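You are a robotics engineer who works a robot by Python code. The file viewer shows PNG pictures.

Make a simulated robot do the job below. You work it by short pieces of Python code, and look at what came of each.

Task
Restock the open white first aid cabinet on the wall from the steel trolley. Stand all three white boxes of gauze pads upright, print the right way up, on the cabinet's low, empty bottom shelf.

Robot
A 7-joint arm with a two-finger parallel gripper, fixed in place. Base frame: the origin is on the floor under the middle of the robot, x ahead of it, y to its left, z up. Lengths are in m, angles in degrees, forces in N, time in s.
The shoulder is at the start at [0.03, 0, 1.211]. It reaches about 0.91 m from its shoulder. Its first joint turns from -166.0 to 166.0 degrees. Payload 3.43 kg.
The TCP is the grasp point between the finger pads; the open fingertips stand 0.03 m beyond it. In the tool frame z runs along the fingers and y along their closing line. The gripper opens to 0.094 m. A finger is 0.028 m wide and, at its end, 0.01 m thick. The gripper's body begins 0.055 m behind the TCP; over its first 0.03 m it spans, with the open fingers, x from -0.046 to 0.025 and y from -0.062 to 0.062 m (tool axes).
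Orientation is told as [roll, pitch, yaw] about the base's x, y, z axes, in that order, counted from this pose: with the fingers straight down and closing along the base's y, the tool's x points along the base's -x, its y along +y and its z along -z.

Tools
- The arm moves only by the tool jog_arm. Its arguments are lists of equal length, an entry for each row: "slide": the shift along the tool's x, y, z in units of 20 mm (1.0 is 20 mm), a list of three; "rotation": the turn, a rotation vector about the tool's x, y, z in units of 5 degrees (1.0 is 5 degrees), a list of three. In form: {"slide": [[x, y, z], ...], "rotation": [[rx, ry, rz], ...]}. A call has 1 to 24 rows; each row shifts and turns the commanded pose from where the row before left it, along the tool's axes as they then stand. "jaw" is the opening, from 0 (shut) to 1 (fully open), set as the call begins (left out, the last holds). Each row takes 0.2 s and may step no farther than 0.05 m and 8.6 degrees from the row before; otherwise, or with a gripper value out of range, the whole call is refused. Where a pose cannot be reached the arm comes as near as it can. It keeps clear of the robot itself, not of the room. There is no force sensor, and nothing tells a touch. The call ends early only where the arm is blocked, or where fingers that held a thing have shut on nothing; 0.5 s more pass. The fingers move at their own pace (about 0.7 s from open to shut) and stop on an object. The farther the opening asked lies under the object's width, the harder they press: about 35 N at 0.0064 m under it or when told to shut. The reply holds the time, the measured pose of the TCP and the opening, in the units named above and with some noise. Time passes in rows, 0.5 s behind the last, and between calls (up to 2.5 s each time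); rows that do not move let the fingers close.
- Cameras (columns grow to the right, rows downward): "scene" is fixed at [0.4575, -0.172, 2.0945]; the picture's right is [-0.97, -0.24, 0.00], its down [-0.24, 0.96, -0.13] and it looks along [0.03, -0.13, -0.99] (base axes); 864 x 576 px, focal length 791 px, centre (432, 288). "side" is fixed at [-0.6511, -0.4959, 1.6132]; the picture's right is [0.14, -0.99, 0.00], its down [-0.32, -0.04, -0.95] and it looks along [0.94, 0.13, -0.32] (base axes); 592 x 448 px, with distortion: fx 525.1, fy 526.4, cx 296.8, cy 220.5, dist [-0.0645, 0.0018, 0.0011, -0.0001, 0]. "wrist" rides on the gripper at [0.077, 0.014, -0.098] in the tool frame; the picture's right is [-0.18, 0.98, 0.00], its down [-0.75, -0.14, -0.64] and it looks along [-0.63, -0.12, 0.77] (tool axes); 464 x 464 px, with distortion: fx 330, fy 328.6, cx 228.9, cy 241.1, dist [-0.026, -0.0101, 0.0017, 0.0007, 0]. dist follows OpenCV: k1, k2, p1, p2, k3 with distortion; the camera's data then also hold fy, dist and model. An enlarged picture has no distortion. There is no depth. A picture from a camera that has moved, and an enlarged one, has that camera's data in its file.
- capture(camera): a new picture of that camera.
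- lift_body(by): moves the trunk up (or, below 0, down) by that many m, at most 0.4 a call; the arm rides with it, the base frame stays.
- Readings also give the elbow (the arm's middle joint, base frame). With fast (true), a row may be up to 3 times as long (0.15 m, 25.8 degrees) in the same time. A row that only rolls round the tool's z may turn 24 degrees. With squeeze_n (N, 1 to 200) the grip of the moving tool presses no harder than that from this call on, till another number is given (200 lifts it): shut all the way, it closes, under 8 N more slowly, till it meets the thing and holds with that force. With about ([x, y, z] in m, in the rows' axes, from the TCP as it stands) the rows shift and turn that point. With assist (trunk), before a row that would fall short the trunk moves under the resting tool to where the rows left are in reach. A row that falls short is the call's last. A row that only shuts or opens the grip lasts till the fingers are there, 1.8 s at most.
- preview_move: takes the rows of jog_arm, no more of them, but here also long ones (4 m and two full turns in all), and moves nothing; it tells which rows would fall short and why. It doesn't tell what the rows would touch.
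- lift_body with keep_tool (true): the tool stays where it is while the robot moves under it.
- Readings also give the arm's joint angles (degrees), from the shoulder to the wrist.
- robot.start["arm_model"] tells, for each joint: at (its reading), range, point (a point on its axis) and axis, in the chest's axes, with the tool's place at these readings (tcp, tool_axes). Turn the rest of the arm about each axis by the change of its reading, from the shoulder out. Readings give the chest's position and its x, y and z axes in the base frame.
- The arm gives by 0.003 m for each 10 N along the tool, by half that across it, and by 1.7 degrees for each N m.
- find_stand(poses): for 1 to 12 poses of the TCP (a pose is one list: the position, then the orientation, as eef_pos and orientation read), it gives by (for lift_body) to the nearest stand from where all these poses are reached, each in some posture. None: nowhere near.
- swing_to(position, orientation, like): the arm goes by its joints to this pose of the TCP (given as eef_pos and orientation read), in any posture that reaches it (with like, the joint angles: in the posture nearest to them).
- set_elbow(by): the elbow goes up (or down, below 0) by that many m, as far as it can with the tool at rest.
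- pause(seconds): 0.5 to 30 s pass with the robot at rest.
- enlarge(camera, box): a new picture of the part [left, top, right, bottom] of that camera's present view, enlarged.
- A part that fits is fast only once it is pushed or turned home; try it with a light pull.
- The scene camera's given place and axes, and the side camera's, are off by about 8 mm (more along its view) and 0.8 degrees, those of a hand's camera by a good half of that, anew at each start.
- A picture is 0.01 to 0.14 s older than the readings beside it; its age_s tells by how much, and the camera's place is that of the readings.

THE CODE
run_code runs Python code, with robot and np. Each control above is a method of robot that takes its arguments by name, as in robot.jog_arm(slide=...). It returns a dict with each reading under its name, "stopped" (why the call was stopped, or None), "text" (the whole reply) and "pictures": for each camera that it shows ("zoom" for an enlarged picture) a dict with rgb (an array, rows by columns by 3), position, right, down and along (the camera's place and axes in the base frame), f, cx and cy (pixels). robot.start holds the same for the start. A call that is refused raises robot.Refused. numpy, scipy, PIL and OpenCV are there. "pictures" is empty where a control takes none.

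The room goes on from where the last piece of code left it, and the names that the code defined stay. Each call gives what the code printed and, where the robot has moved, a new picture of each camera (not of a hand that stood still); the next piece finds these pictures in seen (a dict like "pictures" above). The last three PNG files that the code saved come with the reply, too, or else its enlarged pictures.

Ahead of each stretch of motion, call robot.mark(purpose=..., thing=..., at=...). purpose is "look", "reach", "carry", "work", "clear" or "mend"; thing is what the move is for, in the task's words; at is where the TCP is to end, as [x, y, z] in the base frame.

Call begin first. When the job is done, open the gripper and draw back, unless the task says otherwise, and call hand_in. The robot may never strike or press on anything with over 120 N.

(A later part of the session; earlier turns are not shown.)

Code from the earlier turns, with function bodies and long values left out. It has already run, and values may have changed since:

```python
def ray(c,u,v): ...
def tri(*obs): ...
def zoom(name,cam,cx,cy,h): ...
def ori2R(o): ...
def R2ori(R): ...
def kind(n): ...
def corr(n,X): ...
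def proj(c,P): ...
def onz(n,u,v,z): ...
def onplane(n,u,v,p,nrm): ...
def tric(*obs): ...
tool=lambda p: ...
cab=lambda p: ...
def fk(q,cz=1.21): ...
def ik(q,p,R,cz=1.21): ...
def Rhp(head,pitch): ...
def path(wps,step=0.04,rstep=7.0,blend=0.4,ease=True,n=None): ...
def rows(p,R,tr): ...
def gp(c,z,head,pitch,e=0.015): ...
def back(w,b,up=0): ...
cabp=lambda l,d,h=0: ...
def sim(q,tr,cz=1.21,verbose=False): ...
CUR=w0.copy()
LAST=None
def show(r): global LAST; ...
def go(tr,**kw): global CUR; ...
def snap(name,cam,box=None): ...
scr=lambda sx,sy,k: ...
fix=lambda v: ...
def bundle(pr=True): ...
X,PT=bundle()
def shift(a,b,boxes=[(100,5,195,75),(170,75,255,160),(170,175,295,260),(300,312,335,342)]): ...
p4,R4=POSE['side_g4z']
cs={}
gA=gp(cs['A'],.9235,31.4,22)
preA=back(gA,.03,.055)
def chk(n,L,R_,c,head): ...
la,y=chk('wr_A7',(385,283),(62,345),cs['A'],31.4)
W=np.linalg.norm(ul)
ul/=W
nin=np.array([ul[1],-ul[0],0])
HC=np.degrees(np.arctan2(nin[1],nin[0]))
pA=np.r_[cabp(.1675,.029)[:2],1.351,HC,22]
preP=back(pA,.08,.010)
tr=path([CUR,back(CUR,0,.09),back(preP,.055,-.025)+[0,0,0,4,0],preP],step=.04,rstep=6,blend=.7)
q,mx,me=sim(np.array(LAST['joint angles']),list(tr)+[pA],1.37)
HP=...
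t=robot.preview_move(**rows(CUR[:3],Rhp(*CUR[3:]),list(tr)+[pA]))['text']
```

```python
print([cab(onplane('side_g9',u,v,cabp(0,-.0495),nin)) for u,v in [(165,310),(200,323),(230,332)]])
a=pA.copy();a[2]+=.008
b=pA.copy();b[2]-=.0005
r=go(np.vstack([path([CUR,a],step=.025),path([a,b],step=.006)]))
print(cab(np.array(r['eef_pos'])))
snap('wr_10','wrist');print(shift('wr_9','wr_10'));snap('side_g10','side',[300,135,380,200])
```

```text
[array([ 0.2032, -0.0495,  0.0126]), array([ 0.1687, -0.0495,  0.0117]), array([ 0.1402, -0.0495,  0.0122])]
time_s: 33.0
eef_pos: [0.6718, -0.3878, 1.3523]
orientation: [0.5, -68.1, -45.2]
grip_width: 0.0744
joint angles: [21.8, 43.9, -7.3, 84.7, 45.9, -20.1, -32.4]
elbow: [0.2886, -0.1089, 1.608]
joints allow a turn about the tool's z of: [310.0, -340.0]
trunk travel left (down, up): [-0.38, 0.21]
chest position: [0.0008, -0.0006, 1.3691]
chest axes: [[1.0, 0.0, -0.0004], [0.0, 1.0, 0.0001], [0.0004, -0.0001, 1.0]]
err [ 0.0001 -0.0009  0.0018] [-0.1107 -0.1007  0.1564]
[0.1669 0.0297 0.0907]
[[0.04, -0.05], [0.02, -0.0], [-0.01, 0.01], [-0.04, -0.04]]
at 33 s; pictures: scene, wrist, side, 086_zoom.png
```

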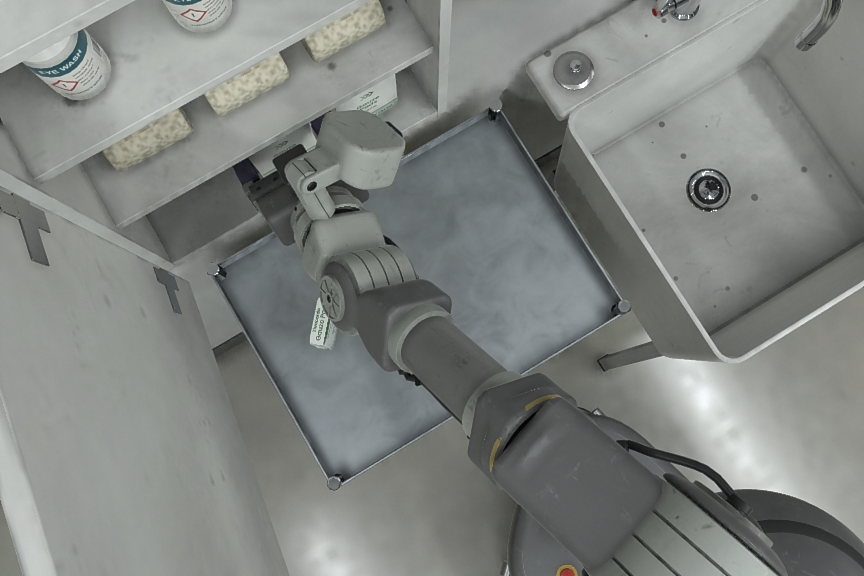

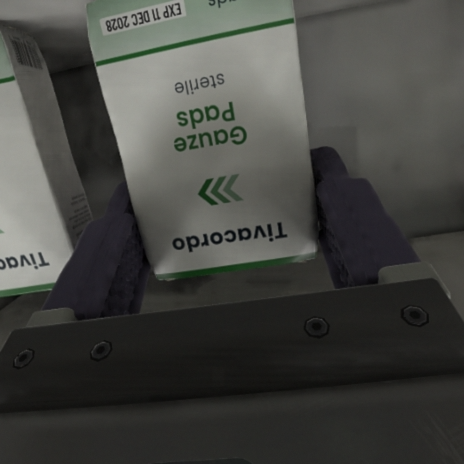

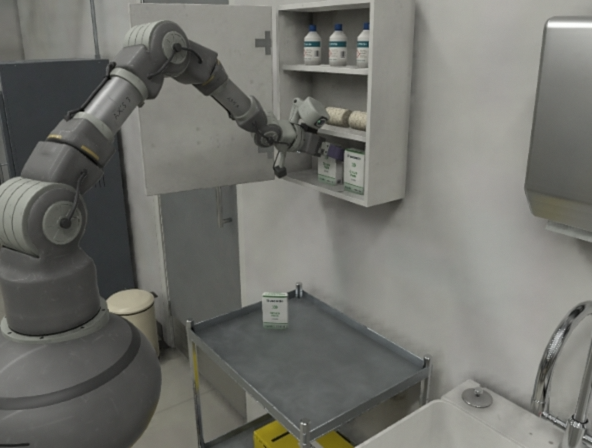

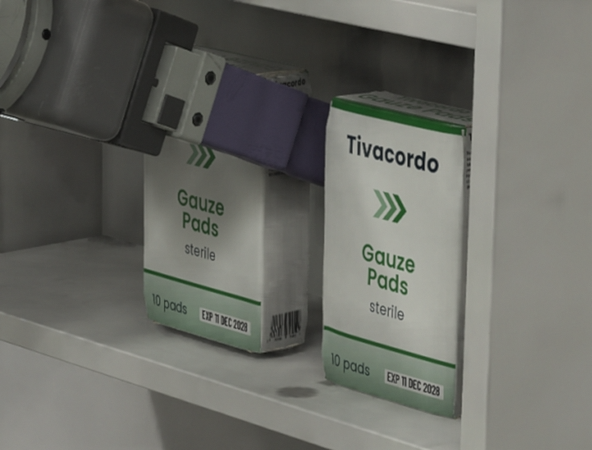

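```python
hA=cab(onplane('side_g10',203,288,cabp(0,.0302),nin));hB=cab(onplane('side_g10',390,347,cabp(0,.0302),nin));print(hA,hB)
if hA[2]-hB[2]<.0025:
    out=back(CUR,.075,.005)
    robot.mark(purpose='clear',thing='second white box of gauze pads',at=out[:3].tolist())
    r=go([CUR],jaw=.084/.094);snap('wr_11','wrist');s=shift('wr_10','wr_11');print(s)
    if r['grip_width']>.082 and all(x is not None and np.abs(x).max()<7 for x in s[1:]):
        r=go(path([CUR,out],step=.03))
    snap('side_g11','side',[280,120,390,210])
```

```text
[0.1698 0.0302 0.0215] [0.0668 0.0302 0.02  ]
time_s: 33.8
eef_pos: [0.6702, -0.3876, 1.3511]
orientation: [0.5, -68.1, -45.2]
grip_width: 0.0844
joint angles: [22.0, 43.8, -7.2, 84.8, 45.7, -20.2, -32.3]
elbow: [0.2832, -0.1086, 1.6051]
joints allow a turn about the tool's z of: [310.0, -340.0]
trunk travel left (down, up): [-0.38, 0.21]
chest position: [0.0007, -0.0005, 1.3691]
chest axes: [[1.0, 0.0, -0.0003], [0.0, 1.0, 0.0001], [0.0003, -0.0001, 1.0]]
err [-0.0015 -0.0007  0.0006] [-0.1107 -0.1007  0.1564]
[[-2.32, -7.37], [-1.58, -6.76], [-1.49, -5.82], [-0.0, 0.04]]
time_s: 35.5
eef_pos: [0.6163, -0.3334, 1.3563]
orientation: [0.5, -68.1, -45.2]
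grip_width: 0.0844
joint angles: [21.1, 34.1, -3.7, 102.5, 40.2, -28.8, -26.4]
elbow: [0.2496, -0.0868, 1.6464]
joints allow a turn about the tool's z of: [300.0, -330.0]
trunk travel left (down, up): [-0.38, 0.21]
chest position: [0.0007, -0.0005, 1.3691]
chest axes: [[1.0, 0.0, -0.0003], [0.0, 1.0, 0.0001], [0.0003, -0.0001, 1.0]]
err [-0.0022  0.0007  0.0008] [-0.1107 -0.1007  0.1564]
at 36 s; pictures: scene, wrist, side, 091_zoom.png
```

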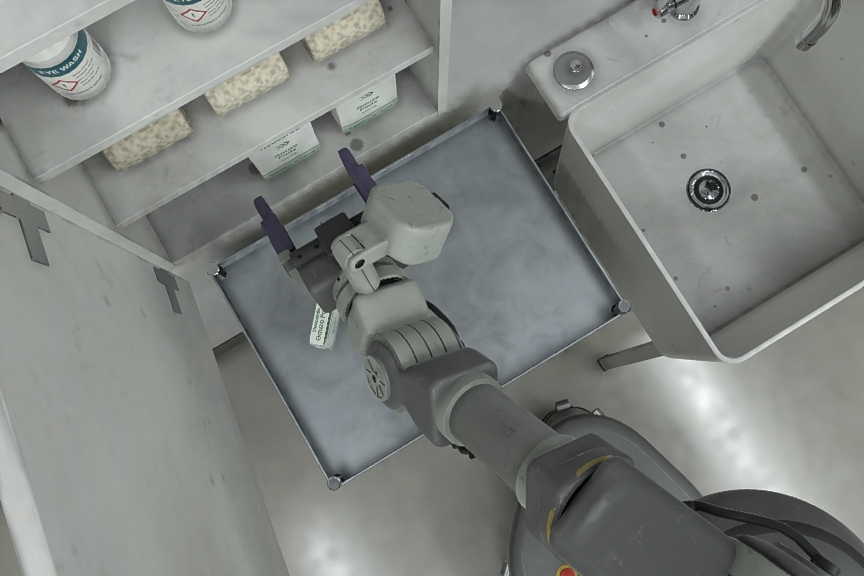

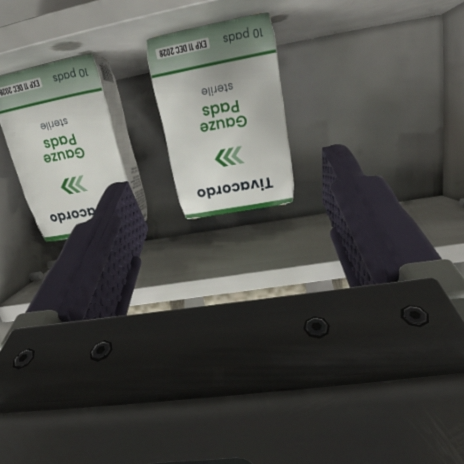

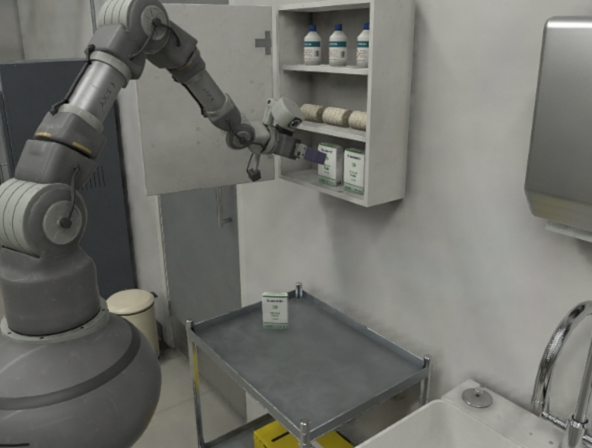

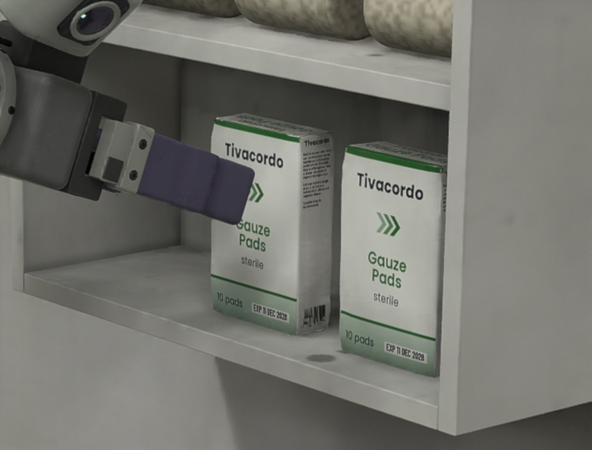

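```python
gC=gp(cs['C'],.9225,4.3,22)
tr=path([CUR,back(CUR,.04,-.035)+[0,0,0,3,0],back(gC,.05,.14),gC],step=.035,rstep=6,blend=.5)
q,mx,me=sim(np.array(LAST['joint angles']),list(tr),1.37);print(len(tr),q,mx,me)
print([(round(float(max(cab(w[:3]+Rhp(*w[3:])@h)[1] for h in HP)),3),round(float(w[2]),3)) for w in tr])
t=robot.preview_move(**rows(CUR[:3],Rhp(*CUR[3:]),list(tr)))['text'];print(t)
if t.startswith('every') and mx<20:
    robot.mark(purpose='reach',thing='third white box of gauze pads',at=gC[:3].tolist())
    r=go(tr,jaw=1)
    snap('wr_12','wrist');s=shift('wr_gB','wr_12');print(s)
    e=Rhp(*gC[3:]).T@(np.array(r['eef_pos'])-gC[:3]);print(e)
    if np.abs(e).max()<.003 and all(x is not None and np.abs(x).max()<8 for x in s[1:]):
        r=go([CUR],jaw=0,squeeze_n=15);snap('wr_gC','wrist');print(shift('wr_12','wr_gC'))
    snap('scene_g12','scene',[270,270,450,390])
```

```text
16 [ 38.92    92.8109   9.2293  72.0485 -47.4919 -50.8821   5.0392] 11.71108994913346 9.576177901501586e-06
[(-0.021, 1.348), (-0.036, 1.333), (-0.049, 1.303), (-0.049, 1.271), (-0.049, 1.239), (-0.05, 1.207), (-0.051, 1.175), (-0.053, 1.142), (-0.055, 1.109), (-0.055, 1.075), (-0.052, 1.042), (-0.046, 1.009), (-0.039, 0.977), (-0.033, 0.952), (-0.03, 0.936), (-0.028, 0.928)]
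every row is in reach
time_s: 39.3
eef_pos: [0.6289, -0.2457, 0.9287]
orientation: [0.6, -68.0, 3.8]
grip_width: 0.0939
joint angles: [39.1, 92.6, 9.3, 73.0, -47.2, -51.4, 4.6]
elbow: [0.3142, -0.2235, 1.3161]
joints allow a turn about the tool's z of: [210.0, -230.0]
trunk travel left (down, up): [-0.38, 0.21]
chest position: [0.0001, -0.0014, 1.3704]
chest axes: [[1.0, 0.0, -0.0002], [0.0, 1.0, 0.0001], [0.0002, -0.0001, 1.0]]
err [-0.0034  0.0021  0.0006] [-0.1364 -0.001   0.1873]
[None, [0.86, 2.58], [1.6, -1.17], [0.08, 0.14]]
[ 0.0007  0.0024 -0.0033]
at 39 s; pictures: scene, wrist, side, 096_zoom.png
```

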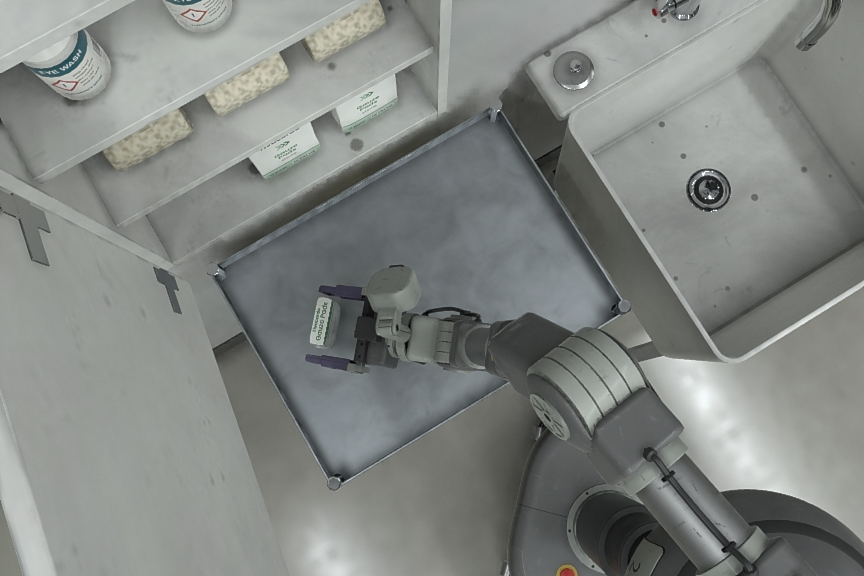

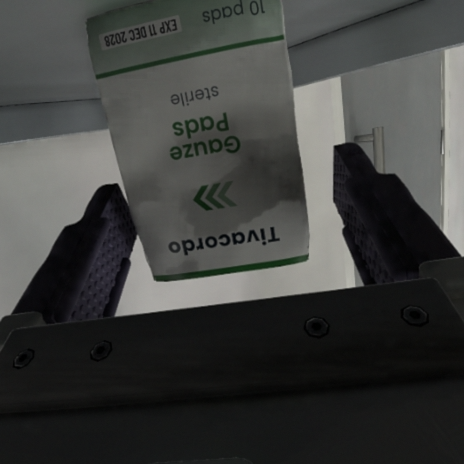

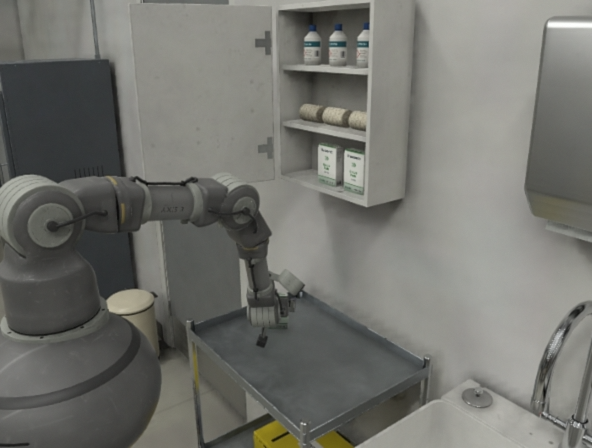

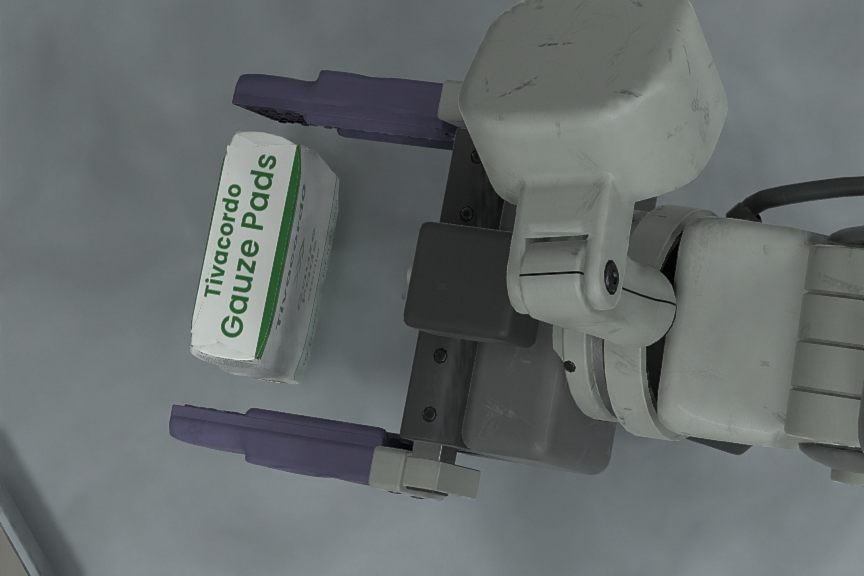

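```python
CUR[:3]=np.array(LAST['eef_pos'])*0.8+CUR[:3]*0.2
g2=gC.copy();g2[1]-=.0005;g2[2]=CUR[2]
r=go([g2,g2,g2,g2],jaw=0,squeeze_n=15);snap('wr_gC','wrist');print(shift('wr_gB','wr_gC'))
snap('scene_g13','scene',[270,270,450,390])
```

```text
time_s: 40.6
eef_pos: [0.6334, -0.2492, 0.9282]
orientation: [0.6, -68.0, 3.6]
grip_width: 0.0757
joint angles: [39.1, 92.7, 9.2, 71.9, -47.7, -50.8, 5.5]
elbow: [0.3142, -0.2232, 1.317]
joints allow a turn about the tool's z of: [210.0, -230.0]
trunk travel left (down, up): [-0.38, 0.21]
chest position: [0.0002, -0.0014, 1.3704]
chest axes: [[1.0, 0.0, -0.0003], [0.0, 1.0, 0.0002], [0.0003, -0.0002, 1.0]]
err [ 0.0011 -0.0009 -0.0004] [ 0.049  -0.0014  0.2622]
[[-0.02, 0.06], [0.76, 0.73], [0.27, 0.57], [0.08, 0.13]]
at 41 s; pictures: scene, wrist, side, 100_zoom.png
```

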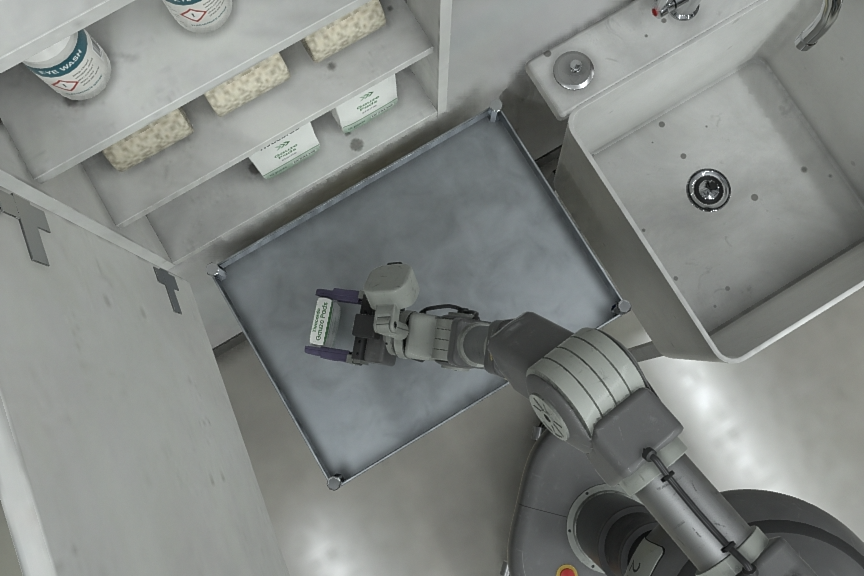

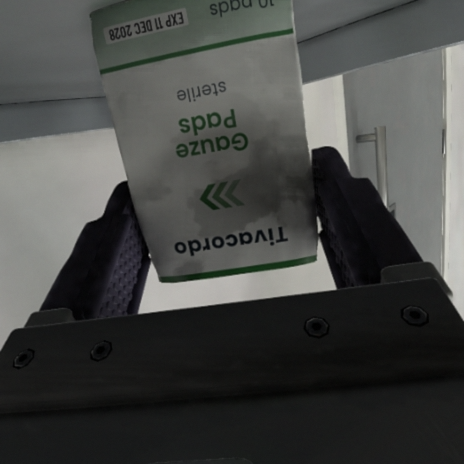

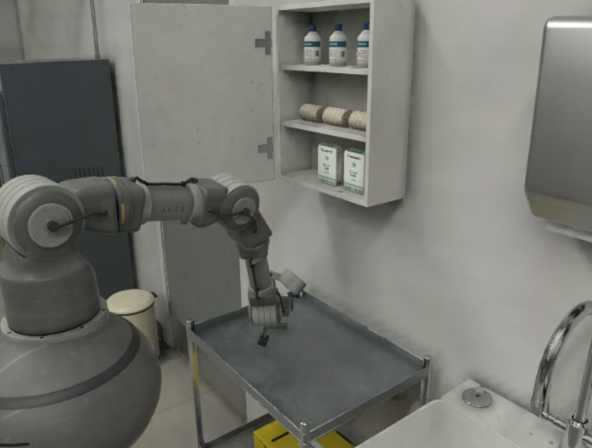

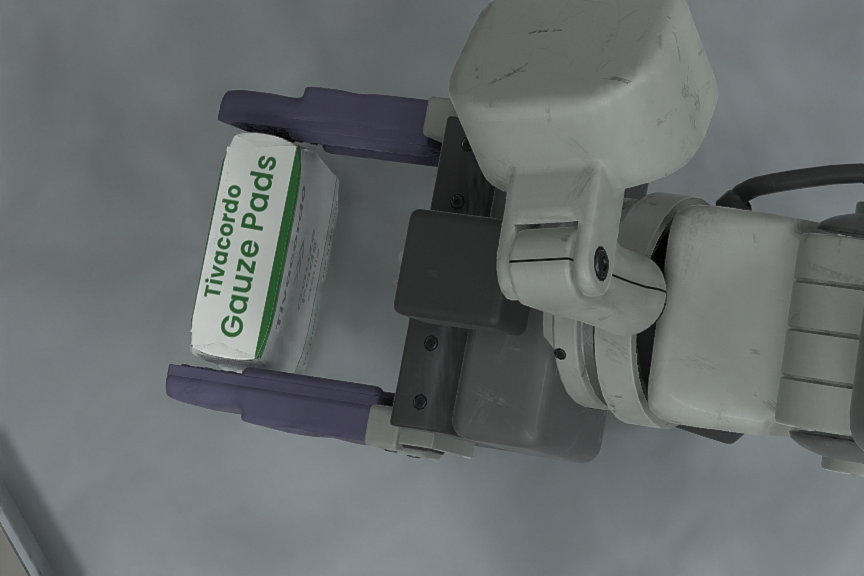

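```python
snap('wr_gC','wrist')
pC=np.r_[cabp(.2665,.029)[:2],1.3485,HC,22]
preP=back(pC,.08,.010)
tr=path([CUR,back(CUR,0.005,.09),back(preP,.05,-.025)+[0,0,0,2,0],preP],step=.04,rstep=6,blend=.7)
q,mx,me=sim(np.array(LAST['joint angles']),list(tr)+[pC],1.37);print(len(tr),q,mx,me)
print([(round(float(max(cab(w[:3]+Rhp(*w[3:])@h)[1] for h in HP)),3),round(float(max(cab(w[:3]+Rhp(*w[3:])@h)[0] for h in HP)),3),round(float(w[2]),3)) for w in tr])
print('door',cab(onz('side_0',146,195,1.25)),cab(onz('scene_0',290,576,1.25)),cab(onz('scene_cabL',460,460,1.25)))
t=robot.preview_move(**rows(CUR[:3],Rhp(*CUR[3:]),list(tr)+[pC]))['text'];print(t)
if t.startswith('every') and mx<20:
    robot.mark(purpose='carry',thing='third white box of gauze pads',at=pC[:3].tolist())
    r=go(tr)
    snap('wr_14','wrist');print(shift('wr_gC','wr_14'));snap('scene_g14','scene',[130,120,400,350]);snap('side_g14','side',[240,110,380,215])
    print(cab(np.array(r['eef_pos'])))
```

```text
14 [ 15.7555  49.9     -3.2092  73.0559  73.5108 -24.9129 -58.6912] 19.376710655525983 4.1146249520669125e-06
[(-0.028, 0.304, 0.942), (-0.029, 0.303, 0.968), (-0.03, 0.303, 1.008), (-0.032, 0.306, 1.047), (-0.035, 0.311, 1.086), (-0.038, 0.316, 1.126), (-0.042, 0.32, 1.165), (-0.047, 0.324, 1.204), (-0.052, 0.327, 1.244), (-0.058, 0.329, 1.283), (-0.058, 0.33, 1.322), (-0.043, 0.33, 1.344), (-0.026, 0.33, 1.354), (-0.018, 0.33, 1.359)]
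door [ 0.4129 -0.3681 -0.0116] [ 0.3888 -0.3508 -0.0116] [ 0.3313 -0.0239 -0.0116]
every row is in reach
time_s: 44.0
eef_pos: [0.6858, -0.2633, 1.3581]
orientation: [-0.3, -68.1, -44.6]
grip_width: 0.0745
joint angles: [13.5, 39.3, -0.5, 92.0, 62.9, -32.2, -46.0]
elbow: [0.2822, -0.061, 1.627]
joints allow a turn about the tool's z of: [310.0, -340.0]
trunk travel left (down, up): [-0.38, 0.21]
chest position: [-0.0, -0.0013, 1.3705]
chest axes: [[1.0, 0.0, -0.0001], [0.0, 1.0, 0.0001], [0.0001, -0.0001, 1.0]]
err [ 0.0011 -0.003  -0.0004] [ 0.1328 -0.1002 -0.0671]
[[0.16, 0.12], [-0.12, -0.07], [0.08, 0.17], [0.03, 0.03]]
[ 0.2652 -0.0481  0.0965]
at 44 s; pictures: scene, wrist, side, 106_zoom.png, 107_zoom.png
```

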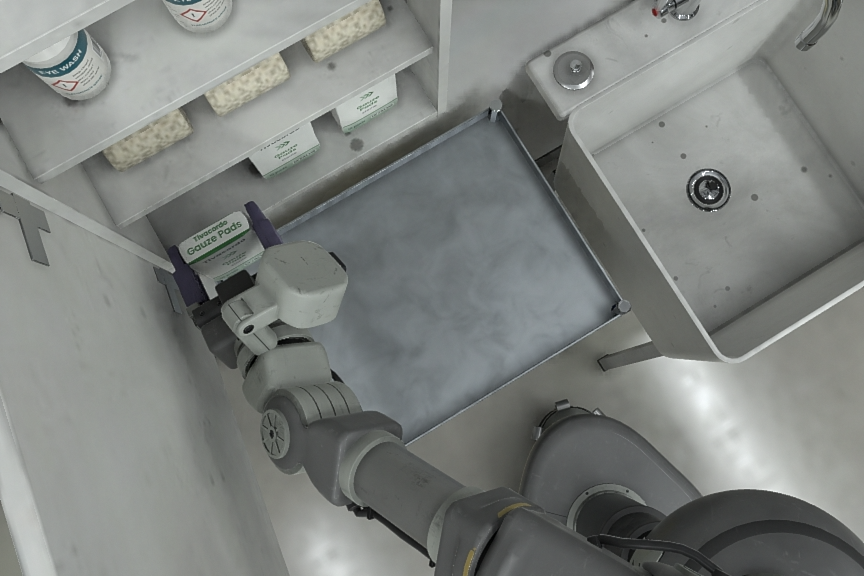

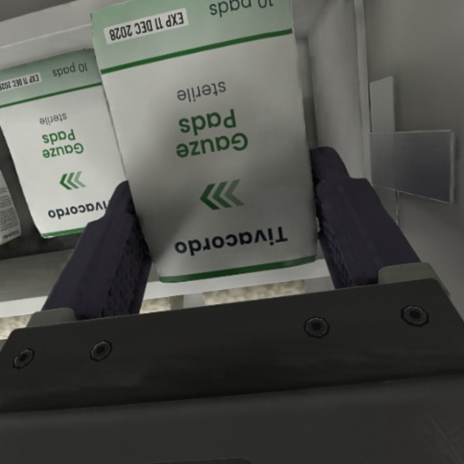

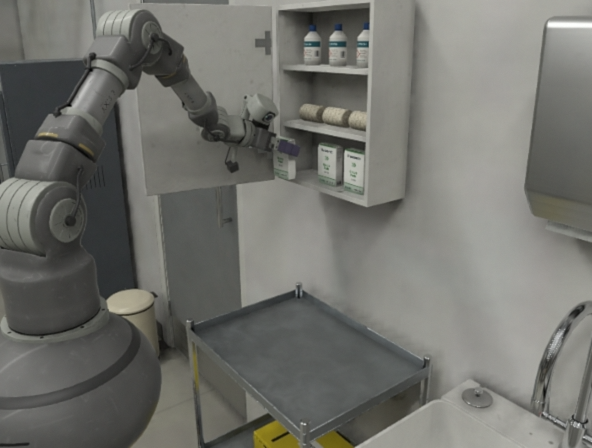

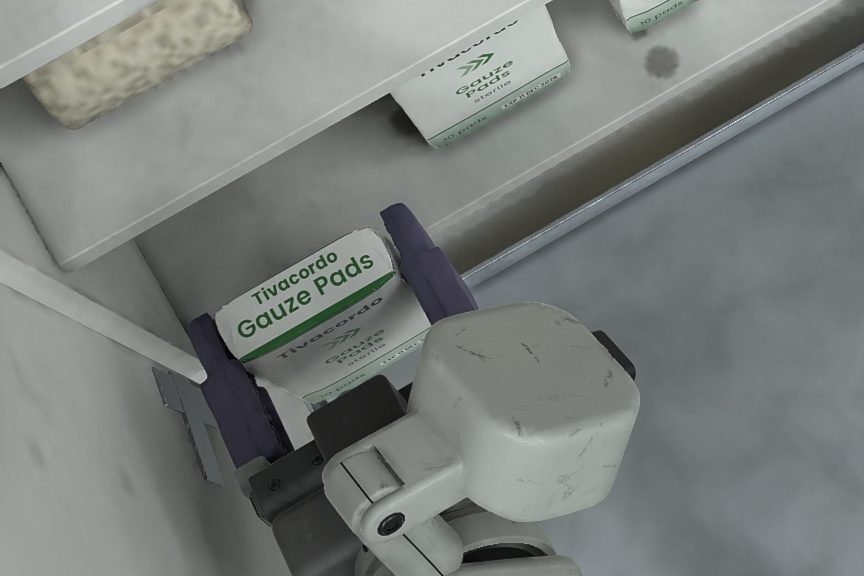

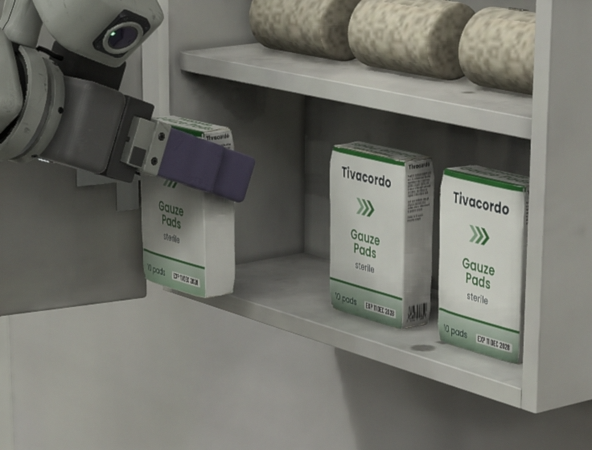

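```python
for o in [[('side_cab',52,171),('scene_cabL',354,415)],[('side_cab',33,172),('scene_cabL',367,459)],[('side_cab',53,248),('scene_cabL',416,445),('wr_14',370,83)],[('side_cab',35,249),('scene_cabL',428,485),('wr_14',392,77)]]:
    p,e=tric(*o);print(cab(p),e)
print('A',cab(tric(('side_g14',380,309),('scene_g14',531,91),('wr_14',18,81))[0]),cab(onplane('side_g14',329,200,cabp(0,.029),nin)))
print('C bottom',[cab(onplane('side_g14',u,v,cabp(0,-.0465),nin)) for u,v in [(147,281),(175,290),(203,298)]])
print('wall',cab(onplane('wr_14',357,50,cabp(0,0),nin)))
```

```text
[ 0.3301 -0.0296  0.11  ] [0.0002, 0.0002]
[ 0.3332 -0.0444  0.1105] [0.0001, 0.0001]
[ 0.3293 -0.0301  0.0511] [0.0004, 0.0005, 0.0007]
[ 0.3322 -0.0444  0.0516] [0.0006, 0.0006, 0.0009]
A [0.1529 0.0274 0.0101] [0.2048 0.029  0.0693]
C bottom [array([ 0.2973, -0.0465,  0.0112]), array([ 0.2662, -0.0465,  0.0114]), array([ 0.236 , -0.0465,  0.0122])]
wall [ 0.3339 -0.      0.034 ]
at 44 s; pictures: none, as the robot has not moved
```

```python
pC=np.r_[cabp(.2655,.0275)[:2],1.3485,HC,22]
a=pC.copy();a[2]+=.008
b=pC.copy();b[2]-=.0003
r=go(np.vstack([path([CUR,a],step=.022),path([a,b],step=.006)]))
print(cab(np.array(r['eef_pos'])))
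snap('wr_15','wrist');print(shift('wr_14','wr_15'));snap('side_g15','side',[275,125,375,200]);snap('scene_g15','scene',[130,130,340,300])
```

```text
time_s: 47.0
eef_pos: [0.7419, -0.3182, 1.3486]
orientation: [-0.3, -68.1, -44.6]
grip_width: 0.0745
joint angles: [16.1, 49.8, -2.9, 73.2, 72.8, -25.1, -58.4]
elbow: [0.3202, -0.0838, 1.5787]
joints allow a turn about the tool's z of: [310.0, -360.0]
trunk travel left (down, up): [-0.38, 0.21]
chest position: [0.0003, -0.0014, 1.3705]
chest axes: [[1.0, 0.0, -0.0003], [0.0, 1.0, 0.0001], [0.0003, -0.0001, 1.0]]
err [ 0.0022 -0.0019  0.0004] [ 0.1328 -0.1002 -0.0671]
[0.2657 0.0304 0.087 ]
[[-0.02, -0.09], [-0.02, 0.01], [-0.01, 0.07], [-0.07, 0.05]]
at 47 s; pictures: scene, wrist, side, 111_zoom.png, 112_zoom.png
```

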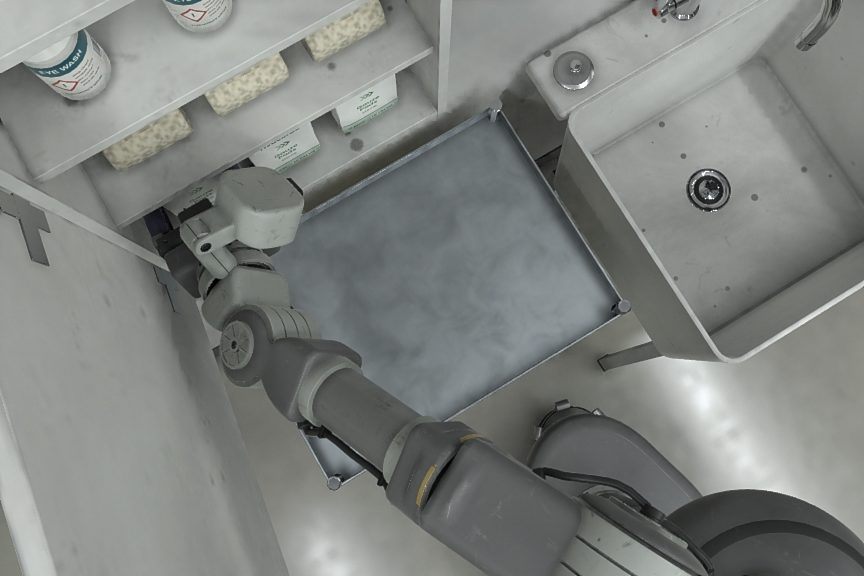

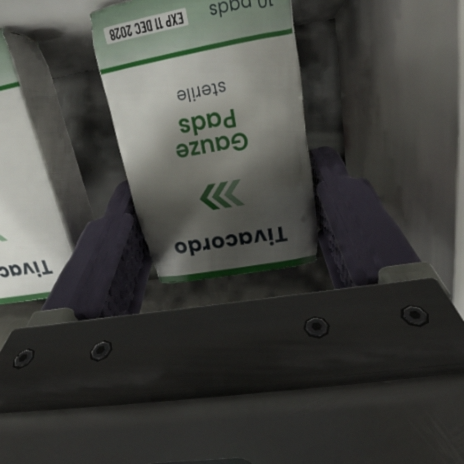

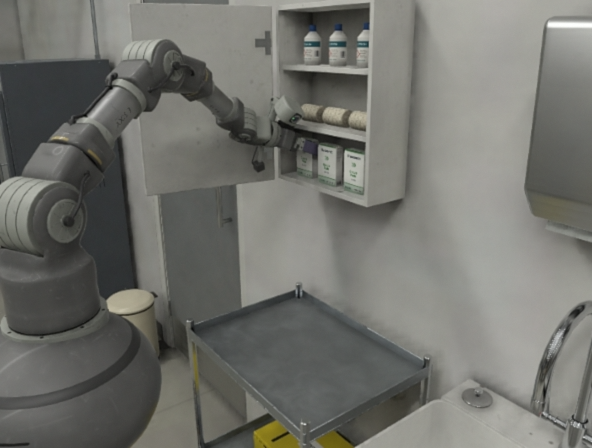

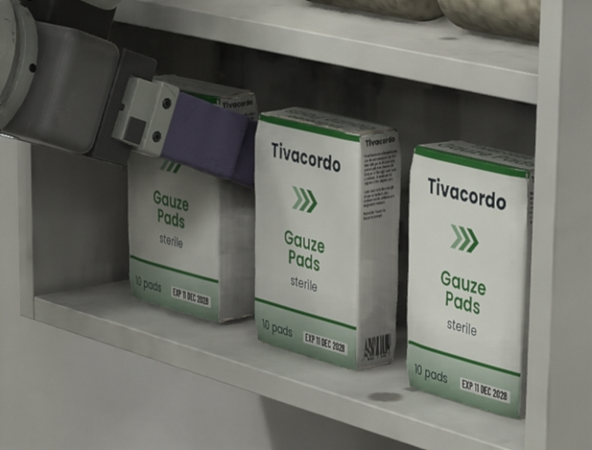

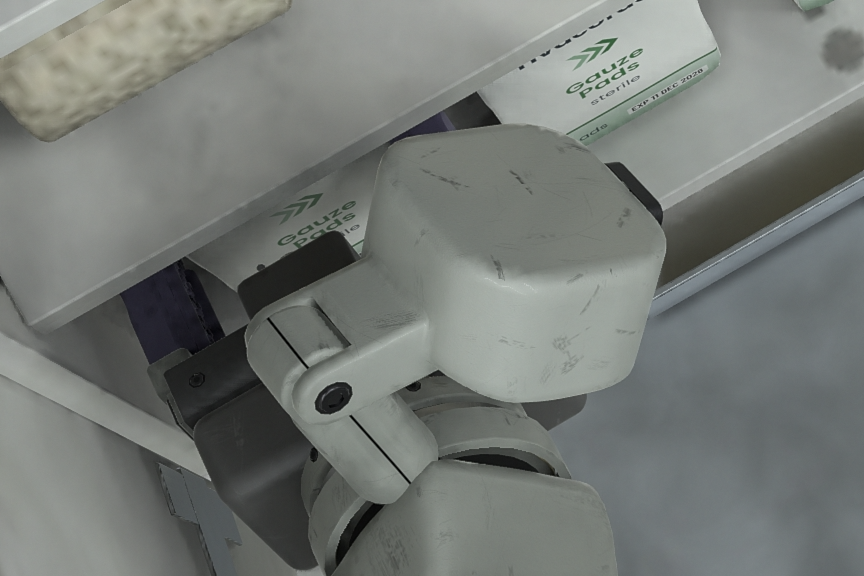

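```python
hC=cab(onplane('side_g15',174,268,cabp(0,.0315),nin));hB=cab(onplane('side_g15',464,359,cabp(0,.0302),nin));print(hC,hB)
if hC[2]-hB[2]<.0025:
    out=back(CUR,.16,.010);out[:3]-=ul*.002
    robot.mark(purpose='clear',thing='third white box of gauze pads',at=out[:3].tolist())
    r=go([CUR],jaw=.0825/.094);snap('wr_16','wrist');s=shift('wr_15','wr_16');print(s)
    if r['grip_width']>.081 and all(x is not None and np.abs(x).max()<8 for x in s[1:]):
        r=go(path([CUR,out],step=.028))
    snap('side_end','side',[270,0,420,215]);snap('side_end2','side',[280,125,380,205]);snap('scene_end','scene',[110,30,470,290])
```

```text
[0.2661 0.0315 0.0219] [0.0673 0.0302 0.0199]
time_s: 47.8
eef_pos: [0.7412, -0.317, 1.348]
orientation: [-0.3, -68.1, -44.6]
grip_width: 0.0824
joint angles: [16.0, 49.8, -2.8, 73.1, 73.2, -25.1, -58.8]
elbow: [0.3202, -0.0838, 1.5787]
joints allow a turn about the tool's z of: [310.0, -360.0]
trunk travel left (down, up): [-0.38, 0.21]
chest position: [0.0002, -0.0013, 1.3705]
chest axes: [[1.0, 0.0, -0.0003], [0.0, 1.0, 0.0001], [0.0003, -0.0001, 1.0]]
err [ 0.0015 -0.0007 -0.0002] [ 0.1328 -0.1002 -0.0671]
[[-3.75, -7.53], [-3.44, -6.53], [-3.82, -5.47], [-0.03, 0.03]]
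time_s: 50.1
eef_pos: [0.6259, -0.2063, 1.3581]
orientation: [-0.2, -68.2, -44.5]
grip_width: 0.0824
joint angles: [9.1, 30.8, 0.1, 108.4, 58.9, -39.4, -37.2]
elbow: [0.2463, -0.0351, 1.6645]
joints allow a turn about the tool's z of: [300.0, -340.0]
trunk travel left (down, up): [-0.38, 0.21]
chest position: [0.0001, -0.0012, 1.3705]
chest axes: [[1.0, 0.0, -0.0002], [0.0, 1.0, 0.0], [0.0002, 0.0, 1.0]]
err [ 0.0012 -0.0013 -0.0001] [-0.0601 -0.2002 -0.1042]
at 50 s; pictures: scene, wrist, side, 117_zoom.png, 118_zoom.png, 119_zoom.png
```

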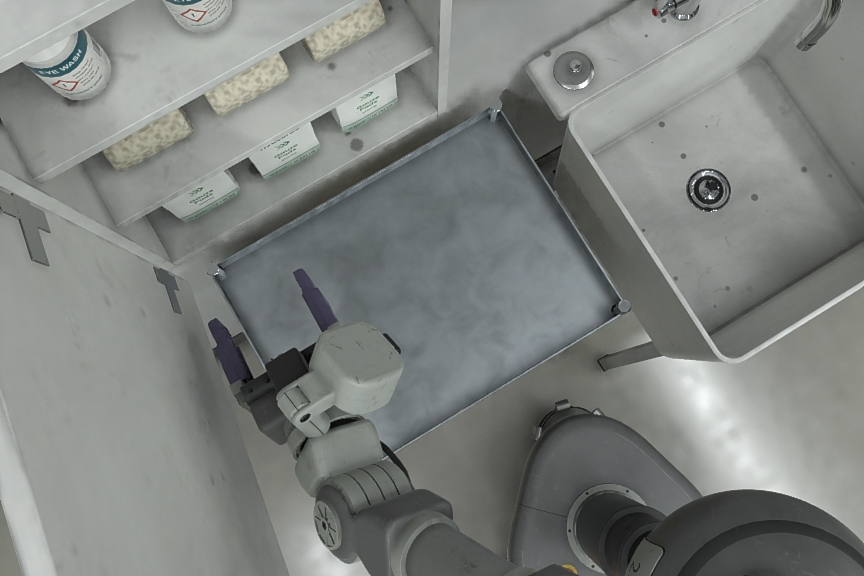

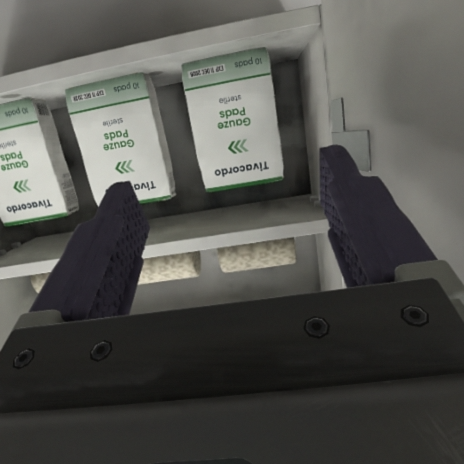

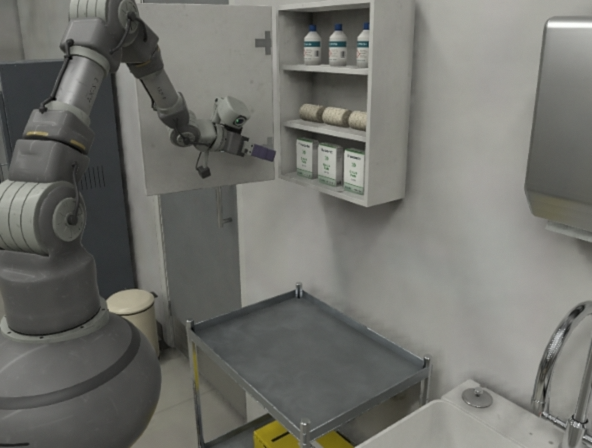

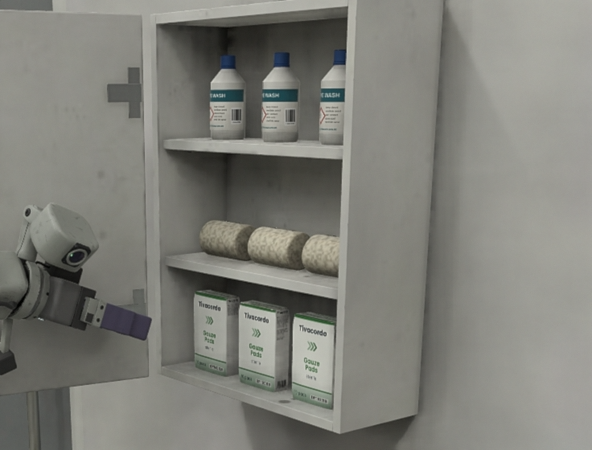

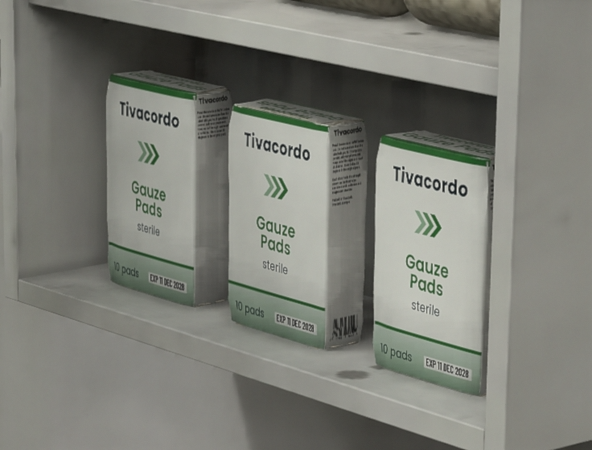

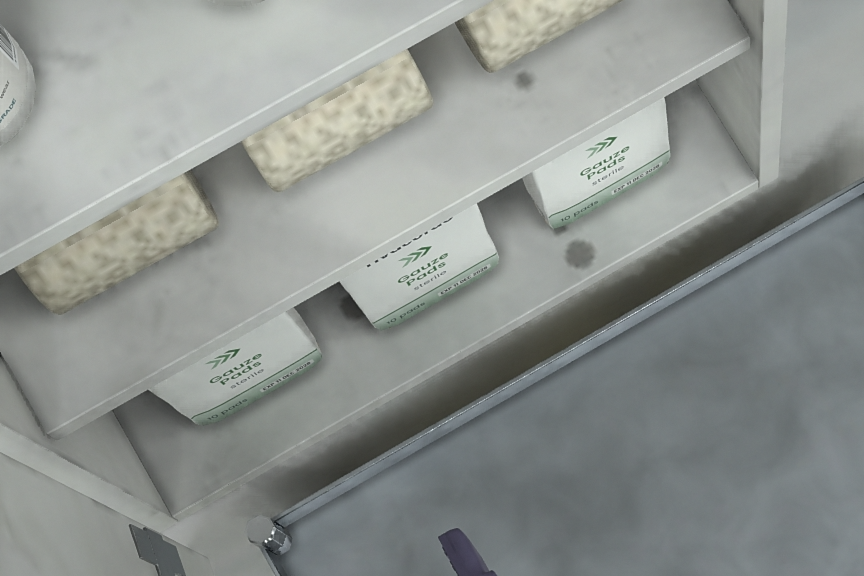

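Request:
hand_in()

```text
Handed in.
```

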